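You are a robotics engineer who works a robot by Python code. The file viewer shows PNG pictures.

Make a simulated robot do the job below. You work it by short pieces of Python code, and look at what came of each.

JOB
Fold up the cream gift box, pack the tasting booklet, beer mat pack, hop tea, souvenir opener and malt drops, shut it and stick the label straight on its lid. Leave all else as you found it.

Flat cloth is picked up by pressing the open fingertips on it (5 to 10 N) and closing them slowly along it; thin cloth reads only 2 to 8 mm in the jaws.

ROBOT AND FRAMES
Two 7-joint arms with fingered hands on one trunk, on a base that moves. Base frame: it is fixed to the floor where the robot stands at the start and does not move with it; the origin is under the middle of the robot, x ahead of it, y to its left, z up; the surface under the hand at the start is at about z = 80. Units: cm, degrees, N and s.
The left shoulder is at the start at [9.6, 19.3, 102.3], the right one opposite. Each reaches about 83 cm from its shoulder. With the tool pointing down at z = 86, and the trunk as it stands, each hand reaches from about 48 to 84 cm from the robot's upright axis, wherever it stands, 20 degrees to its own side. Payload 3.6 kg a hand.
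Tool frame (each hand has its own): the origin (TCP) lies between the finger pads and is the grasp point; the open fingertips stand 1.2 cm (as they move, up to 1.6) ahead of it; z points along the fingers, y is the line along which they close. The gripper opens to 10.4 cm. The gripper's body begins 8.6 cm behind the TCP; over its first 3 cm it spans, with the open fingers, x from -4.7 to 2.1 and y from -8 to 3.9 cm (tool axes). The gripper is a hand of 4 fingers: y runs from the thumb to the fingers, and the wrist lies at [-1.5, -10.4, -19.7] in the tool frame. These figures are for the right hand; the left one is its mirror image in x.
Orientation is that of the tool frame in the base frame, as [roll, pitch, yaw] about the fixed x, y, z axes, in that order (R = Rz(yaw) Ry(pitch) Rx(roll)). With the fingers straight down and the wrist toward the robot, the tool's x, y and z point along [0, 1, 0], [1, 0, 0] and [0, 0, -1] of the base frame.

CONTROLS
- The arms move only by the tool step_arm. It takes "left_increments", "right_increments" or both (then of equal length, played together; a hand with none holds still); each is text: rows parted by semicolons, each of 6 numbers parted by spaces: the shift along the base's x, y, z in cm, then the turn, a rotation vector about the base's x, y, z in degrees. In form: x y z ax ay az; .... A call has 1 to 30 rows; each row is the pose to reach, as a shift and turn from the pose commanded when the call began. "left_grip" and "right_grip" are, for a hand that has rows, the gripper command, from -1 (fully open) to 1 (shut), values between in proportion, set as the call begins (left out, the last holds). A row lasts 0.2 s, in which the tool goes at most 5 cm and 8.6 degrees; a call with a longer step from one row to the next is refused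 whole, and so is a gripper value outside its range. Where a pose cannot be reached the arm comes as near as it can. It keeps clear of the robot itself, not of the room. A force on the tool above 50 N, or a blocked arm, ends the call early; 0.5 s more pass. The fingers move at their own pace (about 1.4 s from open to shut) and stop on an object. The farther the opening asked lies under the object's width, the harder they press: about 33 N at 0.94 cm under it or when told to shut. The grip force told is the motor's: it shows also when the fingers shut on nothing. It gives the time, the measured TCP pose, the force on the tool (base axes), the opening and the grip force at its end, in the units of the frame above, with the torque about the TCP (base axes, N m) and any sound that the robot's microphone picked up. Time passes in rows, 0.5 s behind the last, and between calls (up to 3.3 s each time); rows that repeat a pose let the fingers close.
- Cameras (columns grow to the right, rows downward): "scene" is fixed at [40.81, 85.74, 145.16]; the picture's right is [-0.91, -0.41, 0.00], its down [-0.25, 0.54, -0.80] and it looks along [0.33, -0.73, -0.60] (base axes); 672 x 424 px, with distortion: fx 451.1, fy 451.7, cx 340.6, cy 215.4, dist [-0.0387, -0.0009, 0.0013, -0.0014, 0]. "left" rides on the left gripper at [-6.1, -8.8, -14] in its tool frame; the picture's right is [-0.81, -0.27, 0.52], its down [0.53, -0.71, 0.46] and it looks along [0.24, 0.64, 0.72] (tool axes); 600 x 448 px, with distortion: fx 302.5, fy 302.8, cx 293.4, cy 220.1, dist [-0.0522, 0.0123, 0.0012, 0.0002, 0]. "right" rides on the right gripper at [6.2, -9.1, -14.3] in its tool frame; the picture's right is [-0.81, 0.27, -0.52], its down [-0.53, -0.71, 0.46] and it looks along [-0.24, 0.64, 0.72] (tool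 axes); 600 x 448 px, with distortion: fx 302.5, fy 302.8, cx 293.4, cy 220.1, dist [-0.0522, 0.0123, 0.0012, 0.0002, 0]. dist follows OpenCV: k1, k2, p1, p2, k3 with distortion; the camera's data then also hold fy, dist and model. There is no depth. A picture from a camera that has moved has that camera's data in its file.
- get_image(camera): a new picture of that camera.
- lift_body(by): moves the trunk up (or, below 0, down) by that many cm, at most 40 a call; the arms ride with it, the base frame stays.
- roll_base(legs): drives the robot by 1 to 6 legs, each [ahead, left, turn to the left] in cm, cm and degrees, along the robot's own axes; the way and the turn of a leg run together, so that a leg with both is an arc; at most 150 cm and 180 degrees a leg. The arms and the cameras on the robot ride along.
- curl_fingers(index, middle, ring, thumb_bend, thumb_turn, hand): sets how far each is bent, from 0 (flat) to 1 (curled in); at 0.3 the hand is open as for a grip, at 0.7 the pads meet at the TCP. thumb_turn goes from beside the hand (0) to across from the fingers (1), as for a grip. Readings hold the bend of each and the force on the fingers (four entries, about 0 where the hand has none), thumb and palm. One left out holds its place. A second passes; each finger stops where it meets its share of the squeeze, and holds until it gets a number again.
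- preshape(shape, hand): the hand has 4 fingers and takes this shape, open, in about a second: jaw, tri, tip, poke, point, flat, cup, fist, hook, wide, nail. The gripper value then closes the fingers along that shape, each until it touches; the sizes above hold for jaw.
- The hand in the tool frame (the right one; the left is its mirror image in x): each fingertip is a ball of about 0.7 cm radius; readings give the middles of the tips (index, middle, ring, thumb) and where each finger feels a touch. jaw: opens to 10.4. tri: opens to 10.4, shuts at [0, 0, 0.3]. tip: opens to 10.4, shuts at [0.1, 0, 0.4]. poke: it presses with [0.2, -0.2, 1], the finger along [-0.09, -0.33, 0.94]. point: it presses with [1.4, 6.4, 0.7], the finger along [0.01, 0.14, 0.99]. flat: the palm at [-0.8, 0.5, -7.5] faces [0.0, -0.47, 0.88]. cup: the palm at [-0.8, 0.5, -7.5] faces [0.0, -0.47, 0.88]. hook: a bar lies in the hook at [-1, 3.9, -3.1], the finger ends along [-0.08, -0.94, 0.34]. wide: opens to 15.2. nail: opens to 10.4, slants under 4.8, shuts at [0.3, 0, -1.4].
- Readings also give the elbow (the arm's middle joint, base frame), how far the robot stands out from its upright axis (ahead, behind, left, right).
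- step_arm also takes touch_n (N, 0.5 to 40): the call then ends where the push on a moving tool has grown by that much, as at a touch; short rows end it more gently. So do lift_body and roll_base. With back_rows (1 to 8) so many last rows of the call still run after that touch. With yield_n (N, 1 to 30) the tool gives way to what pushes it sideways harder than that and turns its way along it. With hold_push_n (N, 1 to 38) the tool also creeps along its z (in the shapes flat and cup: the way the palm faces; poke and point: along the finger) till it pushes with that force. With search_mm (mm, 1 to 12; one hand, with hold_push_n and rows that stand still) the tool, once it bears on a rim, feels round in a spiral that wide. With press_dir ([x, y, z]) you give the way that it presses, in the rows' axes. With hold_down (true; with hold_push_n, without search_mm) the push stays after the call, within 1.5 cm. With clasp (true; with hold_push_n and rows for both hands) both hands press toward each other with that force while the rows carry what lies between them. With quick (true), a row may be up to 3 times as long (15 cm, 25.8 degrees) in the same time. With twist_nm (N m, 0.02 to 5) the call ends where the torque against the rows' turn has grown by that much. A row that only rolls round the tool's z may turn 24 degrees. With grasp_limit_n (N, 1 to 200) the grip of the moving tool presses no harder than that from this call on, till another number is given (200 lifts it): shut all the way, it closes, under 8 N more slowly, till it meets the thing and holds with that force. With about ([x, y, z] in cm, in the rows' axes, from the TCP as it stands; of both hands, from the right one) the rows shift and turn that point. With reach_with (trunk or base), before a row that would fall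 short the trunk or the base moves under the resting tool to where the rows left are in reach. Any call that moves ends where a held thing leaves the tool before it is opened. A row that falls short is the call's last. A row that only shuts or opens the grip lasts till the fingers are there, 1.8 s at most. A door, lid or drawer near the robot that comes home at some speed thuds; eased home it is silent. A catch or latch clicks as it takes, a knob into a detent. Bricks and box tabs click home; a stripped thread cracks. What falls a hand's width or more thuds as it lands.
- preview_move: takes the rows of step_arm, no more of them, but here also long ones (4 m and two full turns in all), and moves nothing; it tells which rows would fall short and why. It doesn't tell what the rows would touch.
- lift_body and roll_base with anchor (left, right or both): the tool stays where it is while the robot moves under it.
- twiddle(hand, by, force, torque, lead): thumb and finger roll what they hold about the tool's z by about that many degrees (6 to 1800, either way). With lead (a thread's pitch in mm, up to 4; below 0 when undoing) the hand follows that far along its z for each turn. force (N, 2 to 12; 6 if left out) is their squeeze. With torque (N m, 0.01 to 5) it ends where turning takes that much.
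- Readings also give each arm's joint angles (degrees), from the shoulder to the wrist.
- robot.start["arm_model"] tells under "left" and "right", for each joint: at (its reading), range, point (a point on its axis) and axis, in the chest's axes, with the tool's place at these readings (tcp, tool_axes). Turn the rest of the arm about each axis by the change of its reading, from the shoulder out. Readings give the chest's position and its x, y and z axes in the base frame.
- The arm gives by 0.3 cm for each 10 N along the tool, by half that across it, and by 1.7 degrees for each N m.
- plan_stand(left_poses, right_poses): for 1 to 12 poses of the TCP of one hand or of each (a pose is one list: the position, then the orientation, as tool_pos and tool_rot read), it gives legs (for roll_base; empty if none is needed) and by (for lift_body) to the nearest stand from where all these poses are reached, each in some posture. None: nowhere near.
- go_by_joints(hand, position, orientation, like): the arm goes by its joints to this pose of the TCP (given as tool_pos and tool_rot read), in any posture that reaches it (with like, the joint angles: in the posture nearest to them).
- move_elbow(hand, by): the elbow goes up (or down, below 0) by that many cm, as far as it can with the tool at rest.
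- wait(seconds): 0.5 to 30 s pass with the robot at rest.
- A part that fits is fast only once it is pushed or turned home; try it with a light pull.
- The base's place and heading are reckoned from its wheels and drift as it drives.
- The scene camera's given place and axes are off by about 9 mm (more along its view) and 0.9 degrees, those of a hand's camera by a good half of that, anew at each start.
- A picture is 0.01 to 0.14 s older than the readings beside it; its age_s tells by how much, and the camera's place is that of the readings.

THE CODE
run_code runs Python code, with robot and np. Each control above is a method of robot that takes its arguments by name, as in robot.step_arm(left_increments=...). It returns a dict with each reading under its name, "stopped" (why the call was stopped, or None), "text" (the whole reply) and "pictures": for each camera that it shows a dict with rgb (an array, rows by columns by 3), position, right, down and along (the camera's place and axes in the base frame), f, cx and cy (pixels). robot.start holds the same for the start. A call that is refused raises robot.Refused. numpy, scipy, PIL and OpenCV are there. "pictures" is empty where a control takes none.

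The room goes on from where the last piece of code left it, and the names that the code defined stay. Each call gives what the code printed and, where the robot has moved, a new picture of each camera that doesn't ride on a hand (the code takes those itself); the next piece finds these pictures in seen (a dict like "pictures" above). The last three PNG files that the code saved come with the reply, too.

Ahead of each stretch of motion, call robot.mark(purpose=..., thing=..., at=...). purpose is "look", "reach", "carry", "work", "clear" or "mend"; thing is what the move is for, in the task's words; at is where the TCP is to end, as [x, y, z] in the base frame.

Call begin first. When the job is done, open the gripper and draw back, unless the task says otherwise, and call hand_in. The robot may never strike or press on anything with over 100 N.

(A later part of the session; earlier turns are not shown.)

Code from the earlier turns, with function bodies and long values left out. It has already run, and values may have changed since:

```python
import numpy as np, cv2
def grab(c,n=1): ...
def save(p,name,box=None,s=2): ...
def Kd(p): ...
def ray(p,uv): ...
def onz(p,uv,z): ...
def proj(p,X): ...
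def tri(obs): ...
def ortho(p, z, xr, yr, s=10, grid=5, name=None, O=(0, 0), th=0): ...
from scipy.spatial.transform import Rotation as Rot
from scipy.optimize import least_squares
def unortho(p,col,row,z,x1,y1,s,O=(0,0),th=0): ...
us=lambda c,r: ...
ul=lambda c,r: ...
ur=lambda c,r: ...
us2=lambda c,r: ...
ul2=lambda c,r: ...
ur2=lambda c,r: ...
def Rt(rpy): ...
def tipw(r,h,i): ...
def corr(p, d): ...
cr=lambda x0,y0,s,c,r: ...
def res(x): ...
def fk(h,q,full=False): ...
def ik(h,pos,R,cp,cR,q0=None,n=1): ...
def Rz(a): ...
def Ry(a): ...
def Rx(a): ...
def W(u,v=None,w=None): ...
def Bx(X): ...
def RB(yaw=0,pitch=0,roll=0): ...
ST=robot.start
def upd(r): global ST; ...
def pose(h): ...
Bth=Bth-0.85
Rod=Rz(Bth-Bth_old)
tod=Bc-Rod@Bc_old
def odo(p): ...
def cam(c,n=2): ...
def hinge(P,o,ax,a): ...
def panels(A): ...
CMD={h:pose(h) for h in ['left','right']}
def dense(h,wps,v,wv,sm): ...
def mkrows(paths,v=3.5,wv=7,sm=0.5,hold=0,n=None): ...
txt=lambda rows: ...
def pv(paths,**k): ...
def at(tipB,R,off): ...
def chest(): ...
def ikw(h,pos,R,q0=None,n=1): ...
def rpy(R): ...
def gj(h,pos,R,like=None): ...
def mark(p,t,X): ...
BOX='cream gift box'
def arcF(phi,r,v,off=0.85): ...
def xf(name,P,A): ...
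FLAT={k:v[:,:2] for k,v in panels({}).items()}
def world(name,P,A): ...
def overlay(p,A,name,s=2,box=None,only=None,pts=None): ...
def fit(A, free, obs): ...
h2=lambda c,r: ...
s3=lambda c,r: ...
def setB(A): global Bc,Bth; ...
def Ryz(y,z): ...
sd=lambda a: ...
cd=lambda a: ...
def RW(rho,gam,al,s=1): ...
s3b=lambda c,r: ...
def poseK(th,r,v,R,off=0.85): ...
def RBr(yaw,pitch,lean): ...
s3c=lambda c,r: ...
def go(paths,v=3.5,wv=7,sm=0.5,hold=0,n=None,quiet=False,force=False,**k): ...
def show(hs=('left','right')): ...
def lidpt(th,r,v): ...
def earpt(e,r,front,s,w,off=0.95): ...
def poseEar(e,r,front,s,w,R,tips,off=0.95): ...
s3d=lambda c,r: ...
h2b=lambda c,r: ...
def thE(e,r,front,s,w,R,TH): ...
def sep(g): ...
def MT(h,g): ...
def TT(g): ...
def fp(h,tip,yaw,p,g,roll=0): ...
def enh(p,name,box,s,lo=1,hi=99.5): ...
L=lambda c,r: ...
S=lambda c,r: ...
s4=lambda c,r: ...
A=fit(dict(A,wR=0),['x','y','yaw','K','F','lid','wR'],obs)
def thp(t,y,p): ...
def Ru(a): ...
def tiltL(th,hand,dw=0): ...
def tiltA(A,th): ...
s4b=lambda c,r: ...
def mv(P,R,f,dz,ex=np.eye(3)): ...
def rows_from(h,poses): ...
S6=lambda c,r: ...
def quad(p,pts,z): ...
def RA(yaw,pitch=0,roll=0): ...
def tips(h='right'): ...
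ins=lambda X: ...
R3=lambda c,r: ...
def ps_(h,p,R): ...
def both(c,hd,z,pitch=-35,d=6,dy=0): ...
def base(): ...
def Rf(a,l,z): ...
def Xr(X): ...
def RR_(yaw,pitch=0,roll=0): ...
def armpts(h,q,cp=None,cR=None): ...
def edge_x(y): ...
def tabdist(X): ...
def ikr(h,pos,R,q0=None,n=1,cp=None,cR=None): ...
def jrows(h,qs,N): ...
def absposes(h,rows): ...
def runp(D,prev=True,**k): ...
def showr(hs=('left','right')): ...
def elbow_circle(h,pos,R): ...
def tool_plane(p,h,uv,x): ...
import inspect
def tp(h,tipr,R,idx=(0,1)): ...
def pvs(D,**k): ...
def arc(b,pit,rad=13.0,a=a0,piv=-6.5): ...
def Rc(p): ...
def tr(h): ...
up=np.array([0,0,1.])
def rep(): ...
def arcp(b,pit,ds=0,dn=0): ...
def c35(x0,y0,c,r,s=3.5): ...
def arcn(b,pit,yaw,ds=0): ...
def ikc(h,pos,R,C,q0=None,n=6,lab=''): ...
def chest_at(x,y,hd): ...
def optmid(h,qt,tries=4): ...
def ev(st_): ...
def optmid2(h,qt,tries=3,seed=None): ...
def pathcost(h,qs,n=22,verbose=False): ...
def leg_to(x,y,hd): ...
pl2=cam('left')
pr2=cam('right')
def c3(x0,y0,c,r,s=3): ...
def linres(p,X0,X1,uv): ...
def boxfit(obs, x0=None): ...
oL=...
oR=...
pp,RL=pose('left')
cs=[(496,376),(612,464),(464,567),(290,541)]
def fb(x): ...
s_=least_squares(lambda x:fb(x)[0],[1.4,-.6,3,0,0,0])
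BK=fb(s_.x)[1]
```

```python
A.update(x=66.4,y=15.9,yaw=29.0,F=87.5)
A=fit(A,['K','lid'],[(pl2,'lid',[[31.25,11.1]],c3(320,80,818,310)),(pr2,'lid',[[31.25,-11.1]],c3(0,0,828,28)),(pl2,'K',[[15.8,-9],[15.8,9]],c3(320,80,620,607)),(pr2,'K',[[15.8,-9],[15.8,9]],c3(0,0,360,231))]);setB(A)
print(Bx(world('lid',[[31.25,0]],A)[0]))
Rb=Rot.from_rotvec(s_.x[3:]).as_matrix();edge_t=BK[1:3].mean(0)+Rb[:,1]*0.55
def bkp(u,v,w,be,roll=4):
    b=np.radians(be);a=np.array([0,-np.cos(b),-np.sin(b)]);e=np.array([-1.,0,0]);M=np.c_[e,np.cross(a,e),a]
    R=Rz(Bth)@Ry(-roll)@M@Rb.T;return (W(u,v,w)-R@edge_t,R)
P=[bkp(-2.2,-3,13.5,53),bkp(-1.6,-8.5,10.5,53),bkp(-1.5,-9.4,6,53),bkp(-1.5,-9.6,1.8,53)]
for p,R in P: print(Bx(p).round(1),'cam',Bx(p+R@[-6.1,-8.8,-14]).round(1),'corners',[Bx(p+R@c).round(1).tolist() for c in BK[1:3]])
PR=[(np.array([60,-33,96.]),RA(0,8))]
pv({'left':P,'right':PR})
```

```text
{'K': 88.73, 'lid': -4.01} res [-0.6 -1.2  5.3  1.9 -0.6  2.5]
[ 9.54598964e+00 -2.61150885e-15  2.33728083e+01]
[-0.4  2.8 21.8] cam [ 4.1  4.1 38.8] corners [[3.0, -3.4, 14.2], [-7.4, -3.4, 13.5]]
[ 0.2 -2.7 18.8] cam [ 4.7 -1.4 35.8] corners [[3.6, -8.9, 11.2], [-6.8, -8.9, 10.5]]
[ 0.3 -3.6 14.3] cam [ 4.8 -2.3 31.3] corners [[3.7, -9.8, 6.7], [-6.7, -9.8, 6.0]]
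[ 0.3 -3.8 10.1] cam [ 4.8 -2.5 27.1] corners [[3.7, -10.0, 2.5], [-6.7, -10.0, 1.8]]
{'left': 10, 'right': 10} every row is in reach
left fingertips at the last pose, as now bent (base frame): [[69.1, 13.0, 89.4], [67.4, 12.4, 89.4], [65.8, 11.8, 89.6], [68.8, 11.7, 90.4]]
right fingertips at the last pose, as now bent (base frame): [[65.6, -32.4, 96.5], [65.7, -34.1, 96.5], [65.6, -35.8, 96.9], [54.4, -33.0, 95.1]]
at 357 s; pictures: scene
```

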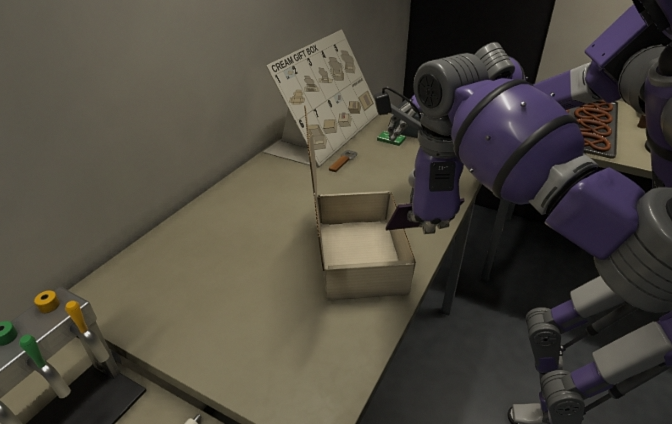

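```python
P=[bkp(-1.8,-3,13.0,53,1.5),bkp(-1.3,-8.3,10.8,53,1.5),bkp(-1.2,-9.3,6,53,1.5),bkp(-1.2,-9.6,1.6,53,1.5)]
mark('carry','tasting booklet',P[-1][0])
go({'left':P,'right':PR},v=3.2)
pl2=cam('left');pr2=cam('right');save(pr2,'r.png',None,1.6);overlay(pl2,A,'l.png',2,only=['base','F','K','sL','sR'])
```

```text
t 359.8  
left B [ 0.91 -3.81  9.76] F [ 1.  -0.5 -0.8] w 0.03 ff [11.5, 1.8, 3.2, 0.0, 16.1, 0.0] q [109, 16, -81, 65, 78, -88, 144]
   tips [[1.5, -3.8, 9.2], [-0.1, -3.6, 9.3], [-1.8, -3.4, 9.6], [0.7, -4.9, 10.3]]
right B [-29.35 -39.72  16.3 ] F [-0.5  0.3 -0.2] w 9.9 ff [0.1, 0.0, 0.0, 0.0, 0.0, 0.0] q [10, 55, 37, 137, 46, -86, 34]
   tips [[-24.2, -41.9, 16.8], [-24.9, -43.4, 16.7], [-25.7, -44.9, 17.1], [-34.3, -37.0, 15.3]]
at 360 s; pictures: scene, r.png, l.png
```

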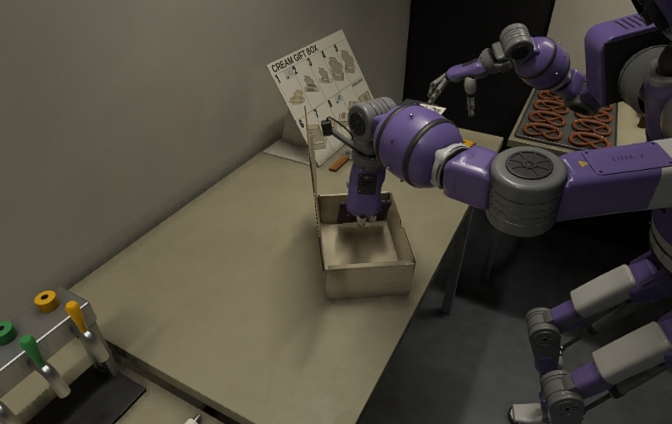

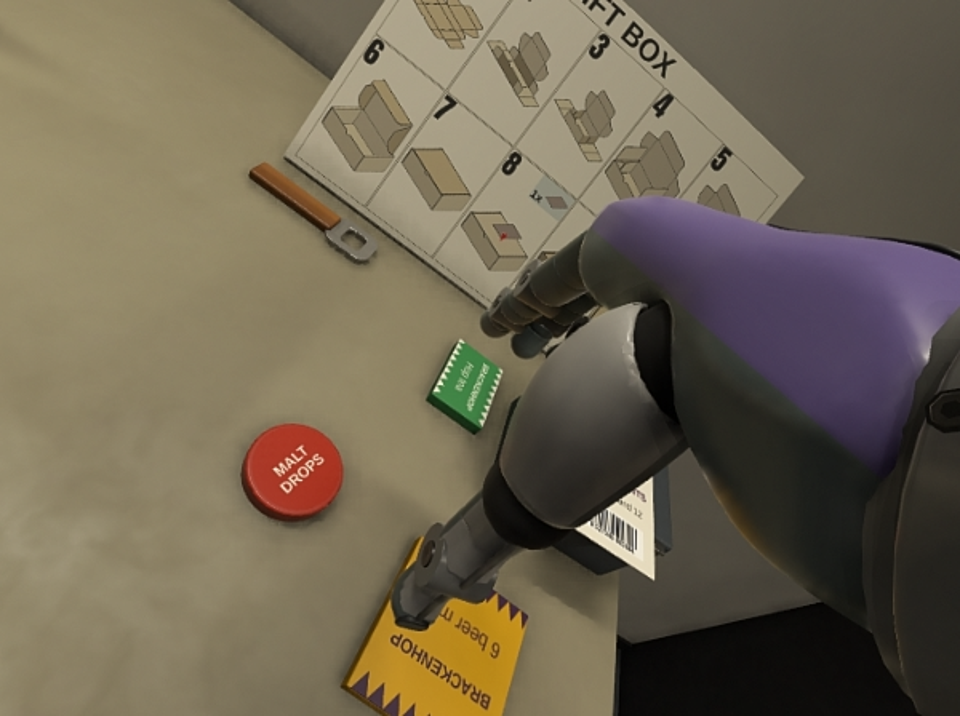

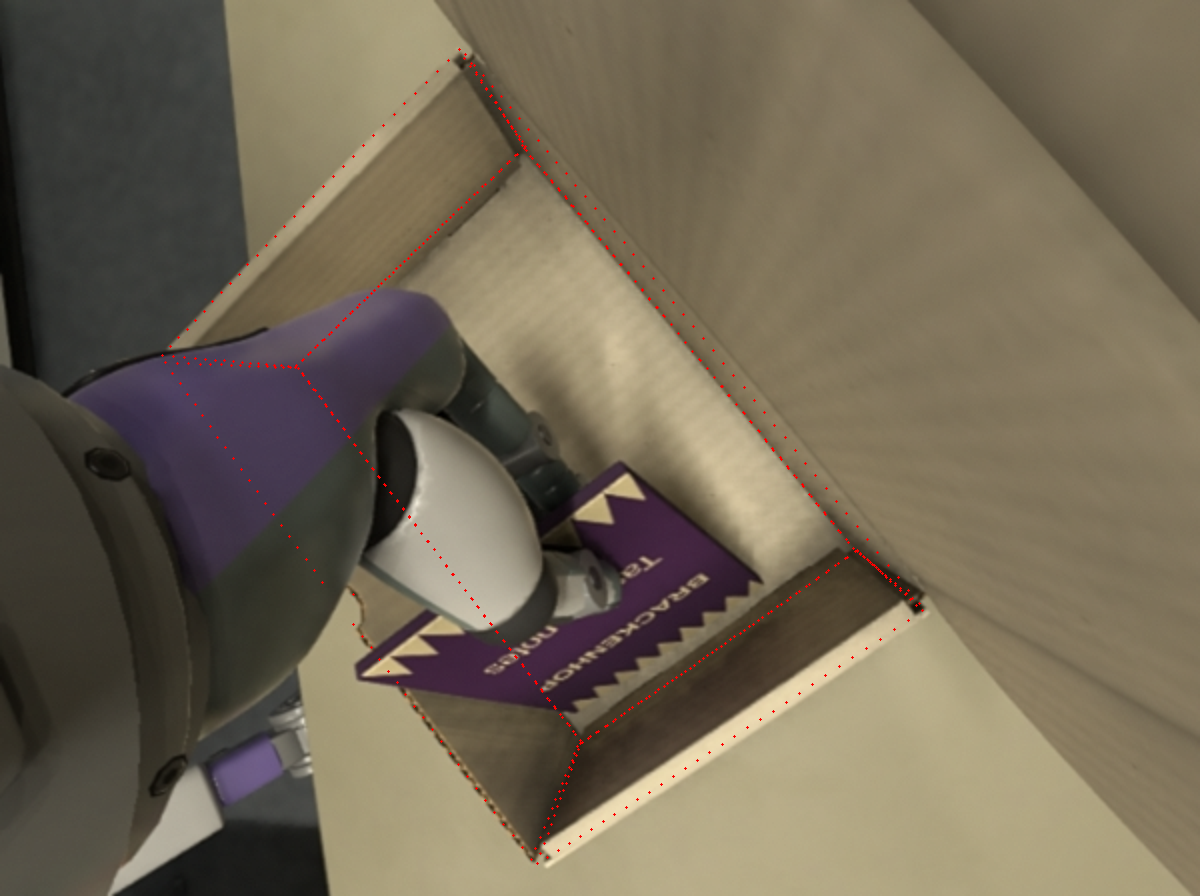

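```python
P=[bkp(-1.2,-9.7,0.35,52,1.5)]
go({'left':P},n=3,sm=0,quiet=True)
show(['left'])
oT=np.array([0.25,2.4,0.4])
def lt(u,v,w,pit,roll=0):
    R=RB(90,pit,roll);return (W(u,v,w)-R@oT,R)
p,R=CMD['left'];t0_=Bx(p+R@oT);print(t0_)
P=[(p,R),lt(0.6,-1.6,6.1,-37),lt(0.6,0.1,4.3,-35),lt(0.6,1.6,2.6,-32),lt(0.6,2.7,1.7,-29),lt(0.6,4.6,1.65,-27)]
rows=mkrows({'left':P[1:]},v=1.4)['left'];rows=np.vstack([np.zeros((2,6)),rows]);print(len(rows))
mark('carry','tasting booklet',P[-1][0])
upd(robot.step_arm(left_increments=txt(rows),left_grip=0.55));CMD['left']=P[-1];show(['left']);print(ST['right_elbow'])
pl2=cam('left');overlay(pl2,A,'l.png',2,only=['base'])
```

```text
t 360.8  
left B [ 0.93 -3.87  8.47] F [ 0.5 -0.1 -1.3] w 0.03 ff [11.3, 2.2, 2.6, 0.1, 15.6, 0.0] q [108, 17, -81, 66, 77, -87, 145]
   tips [[1.6, -3.9, 7.9], [-0.1, -3.6, 8.0], [-1.8, -3.3, 8.2], [0.7, -4.9, 9.0]]
[ 0.97966344 -2.18194758  6.625431  ]
11
t 364.4  
left B [0.77 2.52 3.27] F [-0.3 -0.3 -0.3] w 3.49 ff [0.0, 0.0, 0.1, 0.0, 0.1, 0.0] q [105, 18, -85, 63, 73, -93, 148]
   tips [[1.3, 4.4, 1.8], [-0.3, 4.5, 1.8], [-2.0, 4.8, 2.2], [0.8, 0.1, 4.1]]
[26.23, -48.89, 99.39]
at 364 s; pictures: scene, l.png
```

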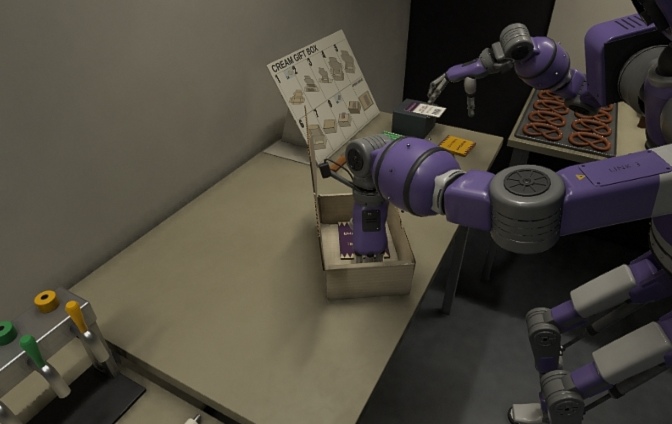

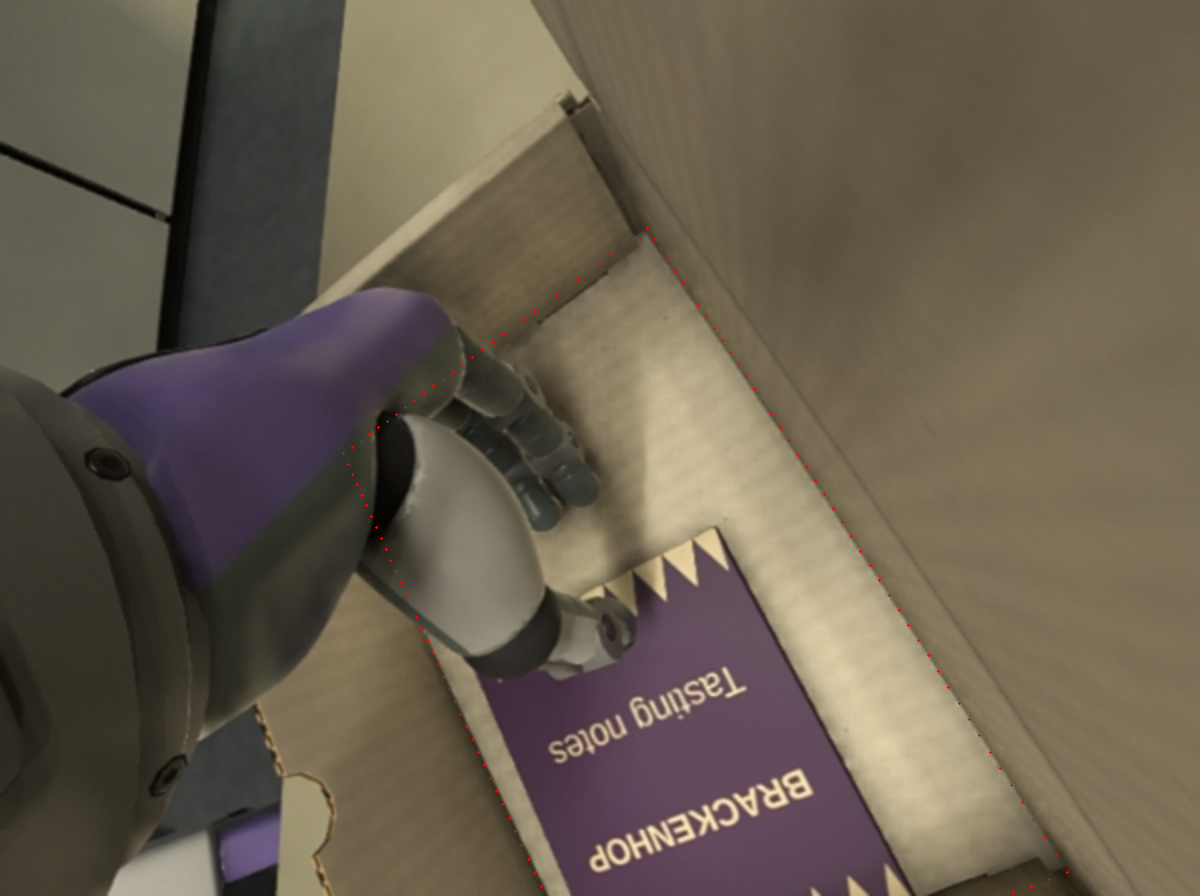

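```python
thL=ST['left_fingertips'][3];print(thL,ST['left_bend'])
def inplane(p,h,uv,x):
    pos,R=pose(h);o=(p['position']-pos)@R;d=ray(p,uv)[0]@R;return (o+d*(x-o[0])/d[0]).round(2)
for x in (0.8,1.1):
    print('R .32',inplane(pr2,'right',(430/1.6,551/1.6),x),'L .49',inplane(pl2,'left',(493/1.6,522/1.6),-x),'L .67',inplane(pl2,'left',(477/1.6,463/1.6),-x),'L now',inplane(pl2,'left',(612/2,628/2),-x))
print('booklet corners',[Bx(onz(pl2,(c/2,r/2),80.9)[0]).round(1) for c,r in [(716,528),(913,894),(483,680)]])
P=[(W(0,2.8,11.5),RB(90,-27)),(W(-4,12,17),RB(90,-32)),(W(-9,25,17),RB(88,-36))]
mark('clear','tasting booklet',P[-1][0]);go({'left':P},v=4)
pl2=cam('left');pr2=cam('right',4);ps=cam('scene',4);save(pl2,'l.png',None,1.6);save(pr2,'r.png',(130,190,430,448),4)
```

```text
[-0.06, -2.51, 0.32] [0.57, 0.57, 0.56, 0.56, 1.0]
R .32 [ 0.8  -5.04 -1.64] L .49 [-0.8  -3.97 -1.68] L .67 [-0.8  -1.75 -1.42] L now [-0.8  -3.24 -1.45]
R .32 [ 1.1  -5.29 -2.38] L .49 [-1.1  -4.27 -2.39] L .67 [-1.1  -2.16 -2.14] L now [-1.1  -3.58 -2.17]
booklet corners [array([4.5, 1.3, 1.1]), array([  4. , -10.6,   1.1]), array([-5.7,  0.7,  1.1])]
t 366.8  
left B [-9.17 25.02 17.1 ] F [0.4 0.8 0.2] w 3.49 ff [0.0, 0.0, 0.0, 0.0, 0.1, 0.0] q [109, 70, -73, 112, 90, -100, 143]
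   tips [[-8.5, 26.7, 15.4], [-10.2, 26.8, 15.4], [-11.8, 27.2, 15.7], [-9.2, 22.8, 18.3]]
at 367 s; pictures: scene, l.png, r.png
```

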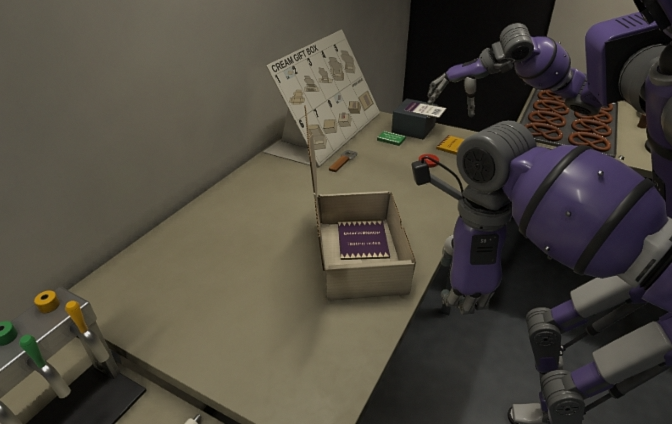

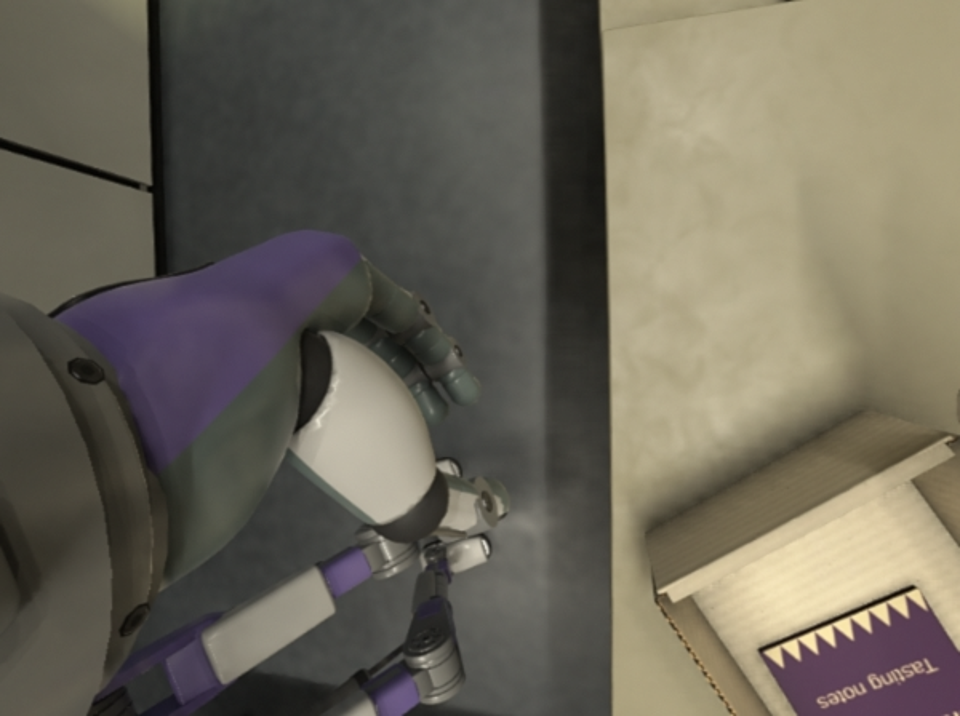

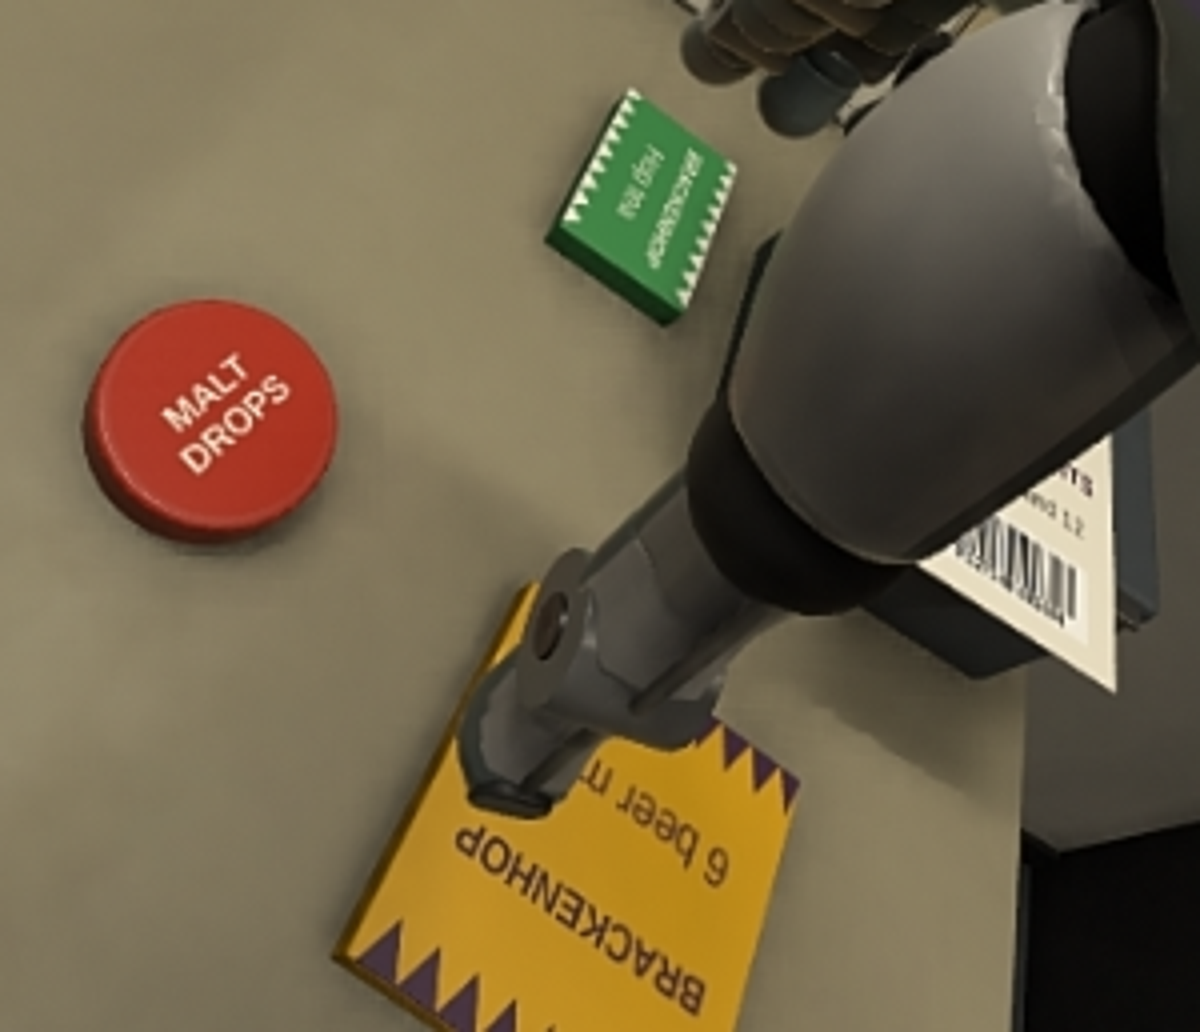

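```python
c4=lambda c,r:c3(130,190,c,r,4)
for z in (80.8,81.2):
    M=np.array([onz(pr2,c4(*uv),z)[0] for uv in [(347,950),(530,583),(800,783)]]);e1=M[1]-M[0];e2=M[2]-M[1]
    print(z,'mats',M.round(1).tolist(),np.linalg.norm(e1).round(2),np.linalg.norm(e2).round(2),np.degrees(np.arctan2(e1[1],e1[0])).round(1),np.degrees(np.arctan2(e2[1],e2[0])).round(1),'c',((M[0]+M[2])/2).round(2))
T=np.array([onz(pr2,c4(*uv),81.3)[0] for uv in [(560,220),(632,88),(740,162),(682,310)]]);print('tea',T.round(1),T.mean(0))
print('tea bottom',[onz(pr2,c4(*uv),80)[0].round(1) for uv in [(544,238),(668,326)]])
print('tin',onz(pr2,c4(216,416),81.3),[onz(pr2,c4(*uv),81.3)[0].round(1) for uv in [(96,420),(337,412),(210,298),(215,530)]])
print('opener',[onz(pr2,(c/1.6,r/1.6),80.6)[0].round(1) for c,r in [(258,168),(333,222),(370,252)]])
print('label corner',[onz(pr2,c4(1115,692),z)[0].round(1) for z in (86,88)],'disp base',onz(pr2,c4(975,680),80)[0].round(1))
print('table right edge',[onz(pr2,c4(*uv),80)[0].round(1) for uv in [(1022,700),(1015,1020)]])
save(ps,'s.png',(310,80,510,190),6);print(Rod,tod)
```

```text
80.8 mats [[54.5, -36.9, 80.8], [63.4, -38.4, 80.8], [61.9, -47.4, 80.8]] 8.95 9.2 -9.5 -99.4 c [ 58.21 -42.16  80.8 ]
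81.2 mats [[54.5, -36.7, 81.2], [63.2, -38.2, 81.2], [61.7, -47.1, 81.2]] 8.82 9.06 -9.5 -99.4 c [ 58.08 -41.94  81.2 ]
tea [[ 74.1 -35.6  81.3]
 [ 81.4 -36.4  81.3]
 [ 81.3 -41.2  81.3]
 [ 73.6 -40.4  81.3]] [ 77.59464853 -38.38976024  81.3       ]
tea bottom [array([ 74.3, -35.7,  80. ]), array([ 73.9, -40.7,  80. ])]
tin [[ 63.12536928 -29.37899003  81.3       ]] [array([ 61.7, -27.1,  81.3]), array([ 64.7, -31.9,  81.3]), array([ 65.8, -27.8,  81.3]), array([ 60.7, -30.6,  81.3])]
opener [array([ 86.4, -13.6,  80.6]), array([ 86. , -21.5,  80.6]), array([ 85.4, -25.6,  80.6])]
label corner [array([ 65.7, -53.8,  86. ]), array([ 64.2, -51.5,  88. ])] disp base [ 67.8 -54.3  80. ]
table right edge [array([ 68. , -56.4,  80. ]), array([ 58.9, -56.1,  80. ])]
[[ 0.99988996  0.01483475  0.        ]
 [-0.01483475  0.99988996 -0.        ]
 [-0.          0.          1.        ]] [-0.10971714  0.53793059  0.        ]
at 367 s; pictures: s.png
```

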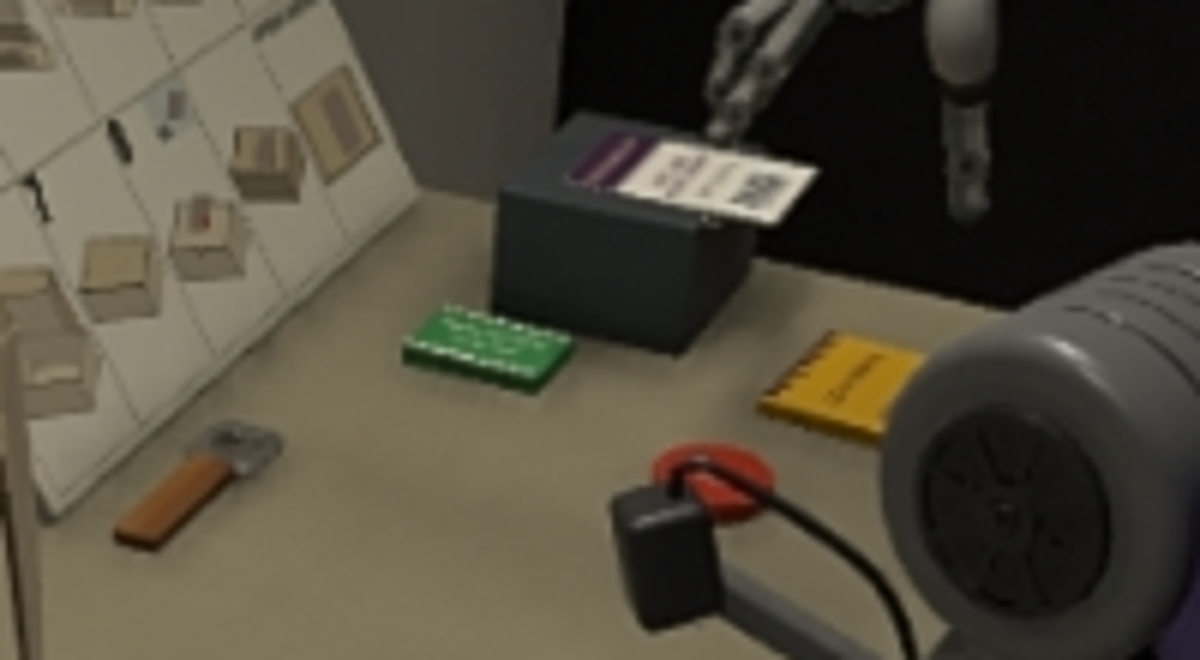

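```python
c6=lambda c,r:c3(310,80,c,r,6)
for nm,a,b in [('tin',c6(714,472),c4(216,416)),('mat FL',c6(762,396),c4(530,583)),('mat FR',c6(828,331),c4(800,783)),('tea NL',c6(538,377),c4(560,220)),('tea FL',c6(403,346),c4(632,88)),('label NR',c6(820,170),c4(1115,692))]:
    X,e=tri([(ps,a),(pr2,b)]);print(nm,X.round(2),e)
zl=tri([(ps,c6(820,170)),(pr2,c4(1115,692))])[0][2]
print([onz(ps,c6(*uv),zl)[0].round(1) for uv in [(778,224),(820,170),(612,135),(567,181)]])
C=chest();q0=np.array(ST['right_joint angles'])
for lab,pos,R in [('m-9',[58.15,-42,81.2],RA(-9.5)),('m-99',[58.15,-42,81.2],RA(-99.5)),('m-99up',[59,-36,92],RA(-95)),('b-90',W(0,-3,2.3),RB(-90)),('b-90up',W(0,-3,12),RB(-90)),('b0',W(0,-3,2.3),RB(0)),('m81',[58.15,-42,81.2],RA(80.5)),('b90',W(0,-3,2.3),RB(90))]:
    ikc('right',pos,R,C,q0=np.array([70,60,-50,100,50,-70,100.]),n=1,lab=lab)
```

```text
tin [ 63.28 -29.4   81.06] [array([0.1, 0. ]), array([ 0.2, -0.2])]
mat FL [ 63.13 -38.23  81.02] [array([-0.3, -0.3]), array([-0.7,  1.1])]
mat FR [ 61.73 -47.38  80.78] [array([-0.3, -0.3]), array([-0.6,  1.3])]
tea NL [ 74.07 -35.56  81.13] [array([-0.3, -0.5]), array([-0.9,  1. ])]
tea FL [ 81.59 -36.41  80.93] [array([-0.2, -0.4]), array([-0.7,  0.7])]
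label NR [ 64.   -51.32  87.95] [array([-0.3, -0.5]), array([-1.3,  1.5])]
[array([ 64.3, -43.3,  87.9]), array([ 63.8, -51. ,  87.9]), array([ 75.1, -51. ,  87.9]), array([ 75.6, -44.1,  87.9])]
m-9 right q [ 56. 104. -70. 120.  25. -34.  91.] err 0.0 mg 24 elb [ 30. -53. 121.] wr [ 48. -42. 101.]
m-99 right q [  88.   78.  -84.  107.   57. -101.  148.] err 0.01 mg 14 elb [ 38. -49. 112.] wr [ 58. -31. 101.]
m-99up right q [ 122.   75. -102.  116.   69. -114.  150.] err 0.01 mg 1 elb [ 41. -48. 116.] wr [ 58. -25. 112.]
b-90 right q [103. -23. -88.  17.  45. -95. 120.] err 0.48 mg 0 elb [ 43.  -1. 108.] wr [ 61.  21. 102.]
b-90up right q [ 116.  -18.  -98.   30.   64. -105.  122.] err 0.02 mg 5 elb [ 46.  -3. 114.] wr [ 61.  22. 112.]
b0 right q [ 92.  16. -77.  80.  35. -67.  54.] err 0.0 mg 39 elb [ 50. -21. 103.] wr [ 59.   7. 102.]
m81 right q [ 64.  91. -66.  82. 140. -57. -98.] err 0.01 mg 24 elb [ 33. -52. 115.] wr [ 58. -53. 101.]
b90 right q [101.  -6. -58.  14.  91. -79. -92.] err 0.25 mg 12 elb [ 49.  -9. 108.] wr [ 74.   5. 102.]
at 367 s; pictures: none, as the robot has not moved
```

```python
Rm=RA(-9.5);fw=Rm[:,1];lf=Rm[:,0]
F_=np.array([58.15,-42.05,81.2])+lf*0.5
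P=[(F_-fw*2.6+lf*2.8+up*8.5,RA(-7,3)),(F_-fw*2.0+lf*0.8+up*4.3,Rm),(F_-fw*1.0+lf*0.2+up*2.4,Rm)]
mark('reach','beer mat pack',F_);go({'right':P},v=2.8,right_grip=-0.4);tips('right');print(ST['right_elbow'])
pr3=cam('right',3);ps=cam('scene',3)
overlay(pr3,None,'r.png',2,pts=[tipw(ST,'right',i) for i in range(4)]);save(ps,'s.png',(370,70,510,190),7)
```

```text
t 368.9  
right B [-35.67 -45.46   3.86] F [-0.1  0.7  0. ] w 10.44 ff [0.1, 0.0, 0.0, 0.0, 0.0, 0.1] q [-2, 41, 38, 124, 38, -75, 24]
   tips [[-30.8, -48.6, 3.6], [-31.5, -50.1, 3.6], [-32.6, -51.5, 3.9], [-40.5, -41.6, 3.8]]
[57.24, -41.16, 83.66] [-180.0, 0.2, 80.8] w 10.44 gf 0.1 bend [0.3, 0.29, 0.29, 0.29, 0.97] 
  [[0.59, 5.79, 0.29], [-1.11, 6.15, 0.29], [-2.81, 6.11, -0.04], [0.03, -6.16, 0.04]] 
  touch None 
  z [83.37, 83.37, 83.71, 83.62]
[19.16, -45.98, 95.67]
at 369 s; pictures: scene, r.png, s.png
```

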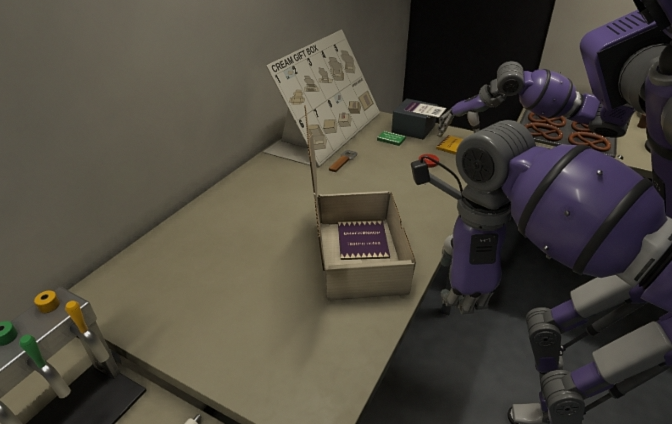

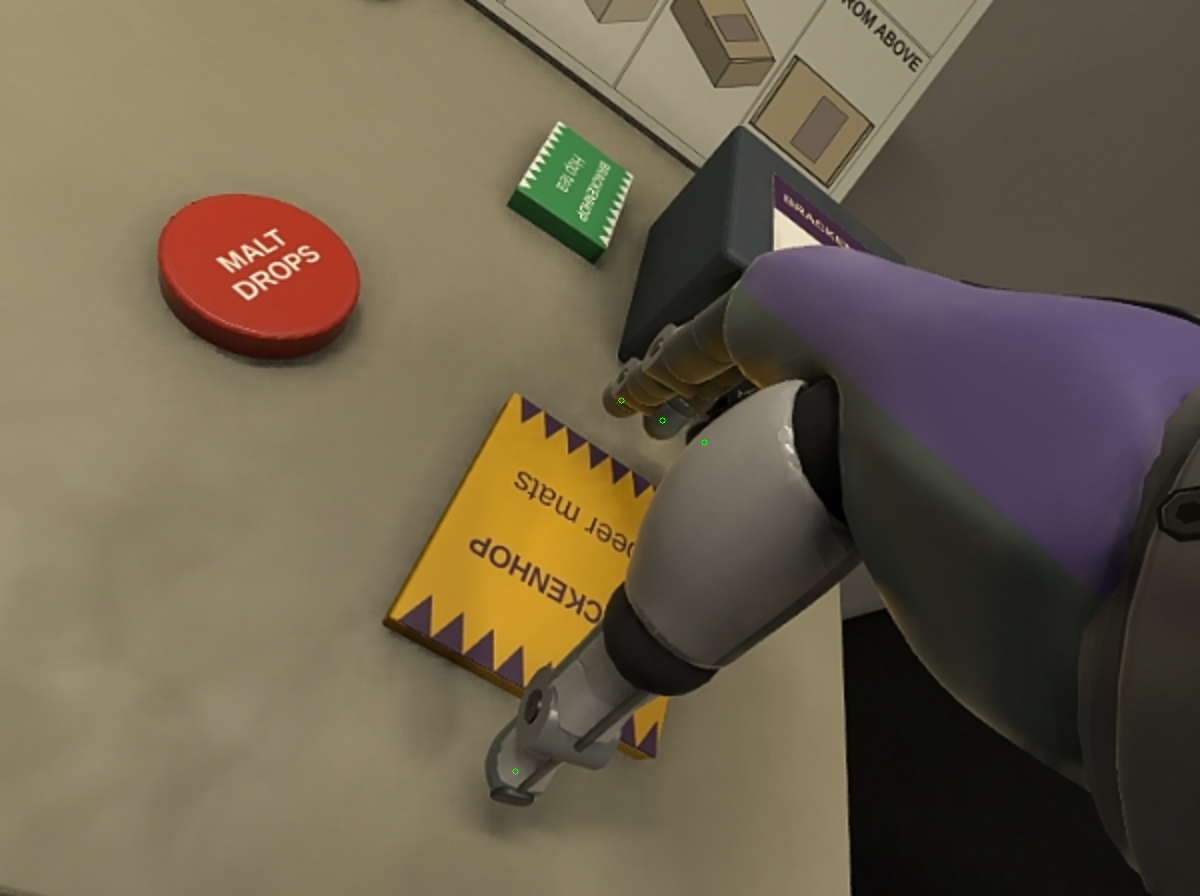

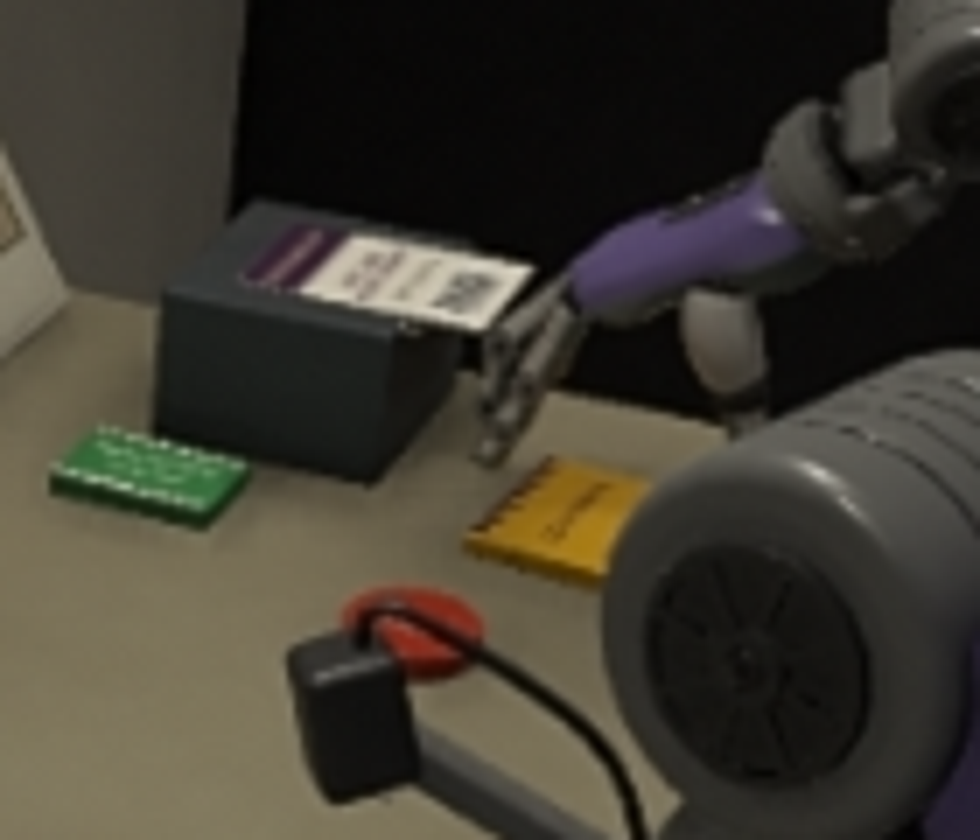

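```python
c2=lambda c,r:c3(0,0,c,r,2)
for nm,a,b in [('NL',c2(390,614),c4(347,950)),('FL',c2(515,393),c4(530,583))]:
    X,e=tri([(pr3,a),(pr2,b)]);print(nm,X.round(2),e)
for z in (80.8,81.0):
    M=np.array([onz(pr3,c2(*uv),z)[0] for uv in [(390,614),(515,393),(656,756)]]);print(z,((M-F_)@Rm).round(2).tolist())
print('bottom NL',((onz(pr3,c2(384,622),80.0)[0]-F_)@Rm).round(2))
enh(pr3,'r.png',(180,280,280,360),10)
```

```text
NL [ 54.57 -36.96  80.53] [array([ 0.5, -0.5]), array([-0.4,  0.4])]
FL [ 63.52 -38.5   80.59] [array([-0.8,  0.1]), array([ 0.6, -0. ])]
80.8 [[3.98, -4.5, 0.4], [3.87, 4.58, 0.4], [-5.21, -4.56, 0.4]]
81.0 [[4.0, -4.56, 0.2], [3.89, 4.41, 0.2], [-5.08, -4.62, 0.2]]
bottom NL [ 3.92 -4.51  1.2 ]
at 369 s; pictures: r.png
```

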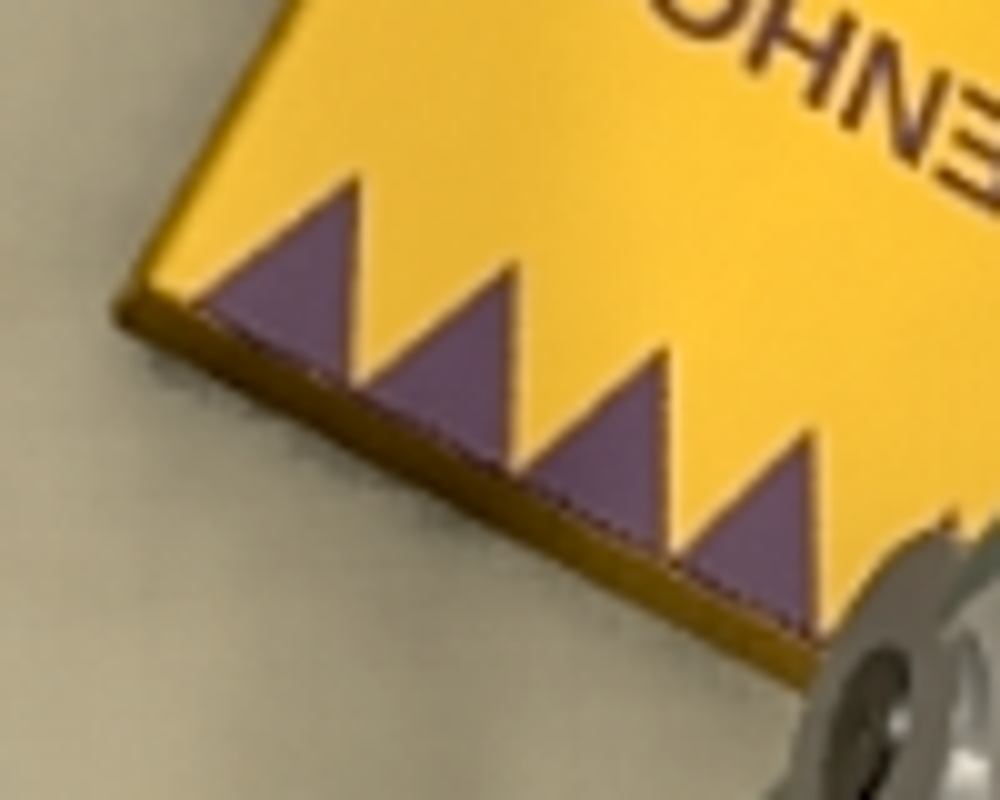

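```python
P=[(F_-fw*0.3+up*1.25,Rm),(F_+fw*0.05+up*0.1,Rm)]
go({'right':P},n=4,sm=0,hold=3,hold_push_n=2,right_grip=-0.34);tips('right')
pr4=cam('right',2);overlay(pr4,None,'r.png',3,(170,150,400,448),pts=[tipw(ST,'right',i) for i in range(4)])
```

```text
right off by 0.19 0.5
t 370.5  
right B [-34.88 -46.36   1.33] F [0.1 0.2 3.2] w 10.31 ff [0.1, 2.5, 0.1, 0.0, 0.1, 0.1] q [0, 40, 34, 120, 36, -71, 23]
   tips [[-30.1, -49.2, 0.9], [-31.0, -50.7, 0.9], [-32.0, -52.2, 1.4], [-39.5, -42.7, 1.1]]
[58.37, -41.56, 81.13] [179.8, 0.2, 80.9] w 10.31 gf 0.1 bend [0.32, 0.31, 0.31, 0.33, 0.97] 
  [[0.69, 5.54, 0.4], [-1.04, 5.74, 0.42], [-2.84, 5.88, -0.03], [0.04, -5.88, 0.19]] 
  touch [None, [-0.75, 6.11, 1.22], None, None] 
  z [80.75, 80.73, 81.19, 80.92]
at 371 s; pictures: scene, r.png
```

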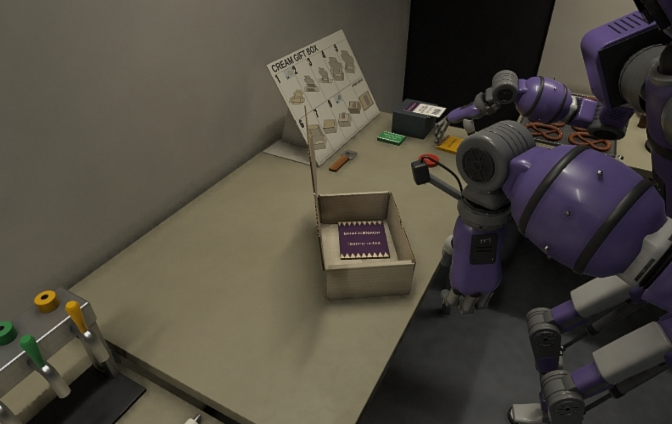

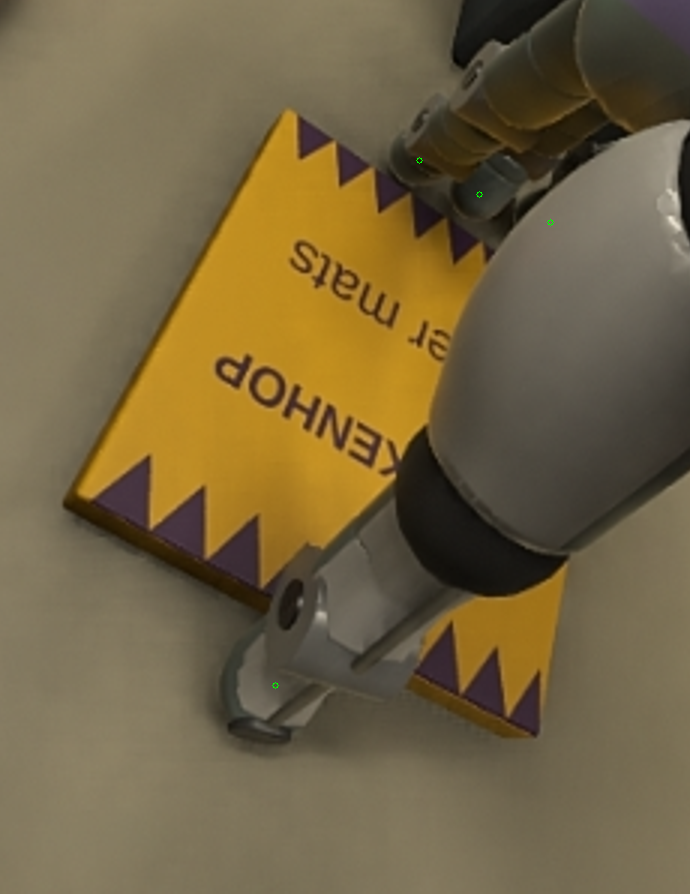

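```python
Rg=Rm@Ry(3);p=CMD['right'][0]+up*0.06
go({'right':[(p,Rg)]},n=1,sm=0,hold=3,right_grip=1,grasp_limit_n=10);tips('right')
pr4=cam('right',2);overlay(pr4,None,'r.png',3,(170,150,400,448),pts=[tipw(ST,'right',i) for i in range(4)])
```

```text
t 371.8  
right B [-34.85 -46.32   1.45] F [ 0.7 -0.3  2.3] w 9.8 ff [0.0, 2.8, 0.1, 0.1, 0.4, 0.0] q [0, 40, 36, 119, 39, -70, 23]
   tips [[-30.1, -49.4, 1.1], [-31.9, -50.2, 1.0], [-32.8, -51.5, 1.3], [-39.4, -42.6, 1.2]]
[58.38, -41.51, 81.25] [179.8, -2.8, 80.0] w 9.8 gf 6.0 bend [0.32, 0.4, 0.39, 0.35, 0.98] 
  [[0.57, 5.57, 0.35], [-1.16, 4.71, 0.46], [-2.8, 4.85, 0.04], [0.04, -5.88, 0.19]] 
  touch [None, [-1.5, 4.57, 0.99], None, [0.02, -5.13, 0.18]] 
  z [80.95, 80.75, 81.09, 81.04]
at 372 s; pictures: scene, r.png
```

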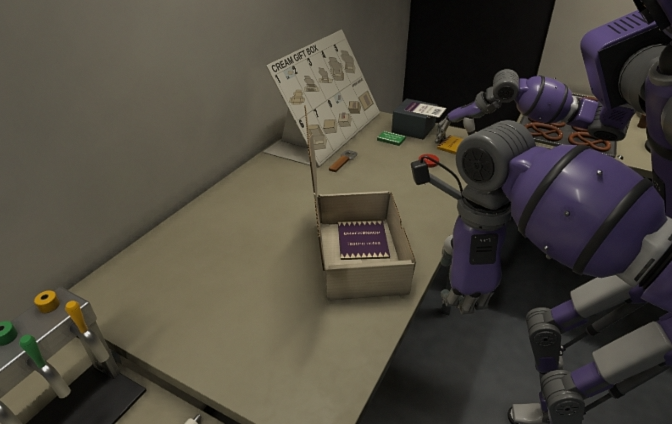

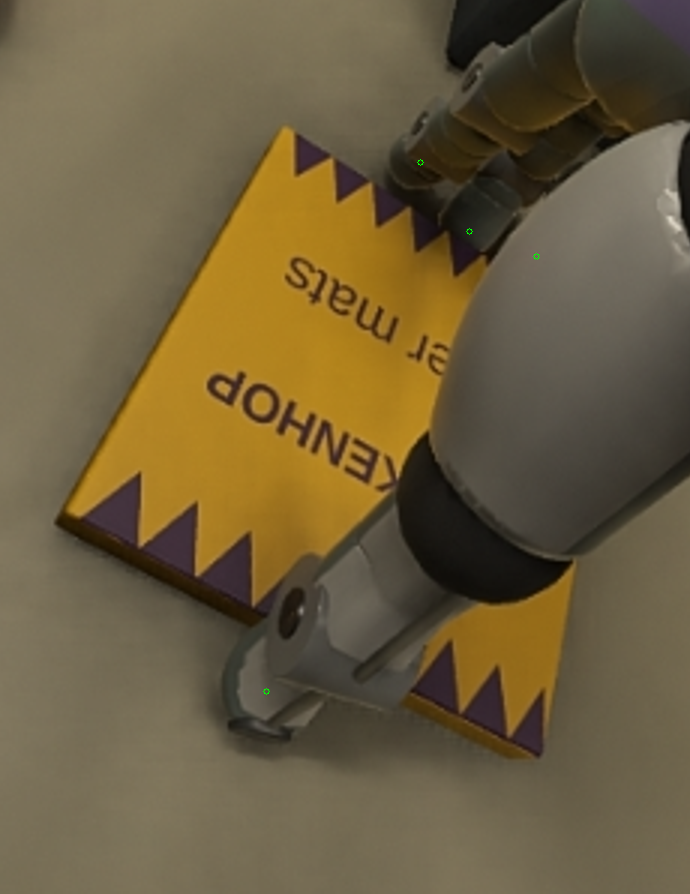

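```python
upd(robot.wait(seconds=0.5));show(['right']);tips('right')
pr4=cam('right',2);overlay(pr4,None,'r.png',3,(170,150,400,448),pts=[tipw(ST,'right',i) for i in range(4)])
```

```text
t 372.3  
right B [-34.91 -46.35   1.39] F [-0.2 -0.3  3. ] w 9.02 ff [3.8, 4.2, 0.8, 0.0, 7.6, 0.0] q [0, 40, 36, 119, 39, -70, 23]
   tips [[-30.8, -48.8, 0.8], [-32.0, -50.2, 1.1], [-33.0, -51.4, 1.2], [-39.2, -42.8, 1.1]]
[58.34, -41.56, 81.19] [179.9, -2.8, 80.0] w 9.02 gf 10.0 bend [0.35, 0.4, 0.4, 0.35, 0.98] 
  [[0.61, 4.74, 0.6], [-1.11, 4.69, 0.22], [-2.75, 4.69, 0.02], [0.02, -5.54, 0.33]] 
  touch [[0.61, 4.17, 0.28], [-1.23, 4.31, 0.67], [-2.66, 4.1, 0.1], [0.04, -5.01, 0.2]] 
  z [80.63, 80.92, 81.04, 80.85]
at 372 s; pictures: scene, r.png
```

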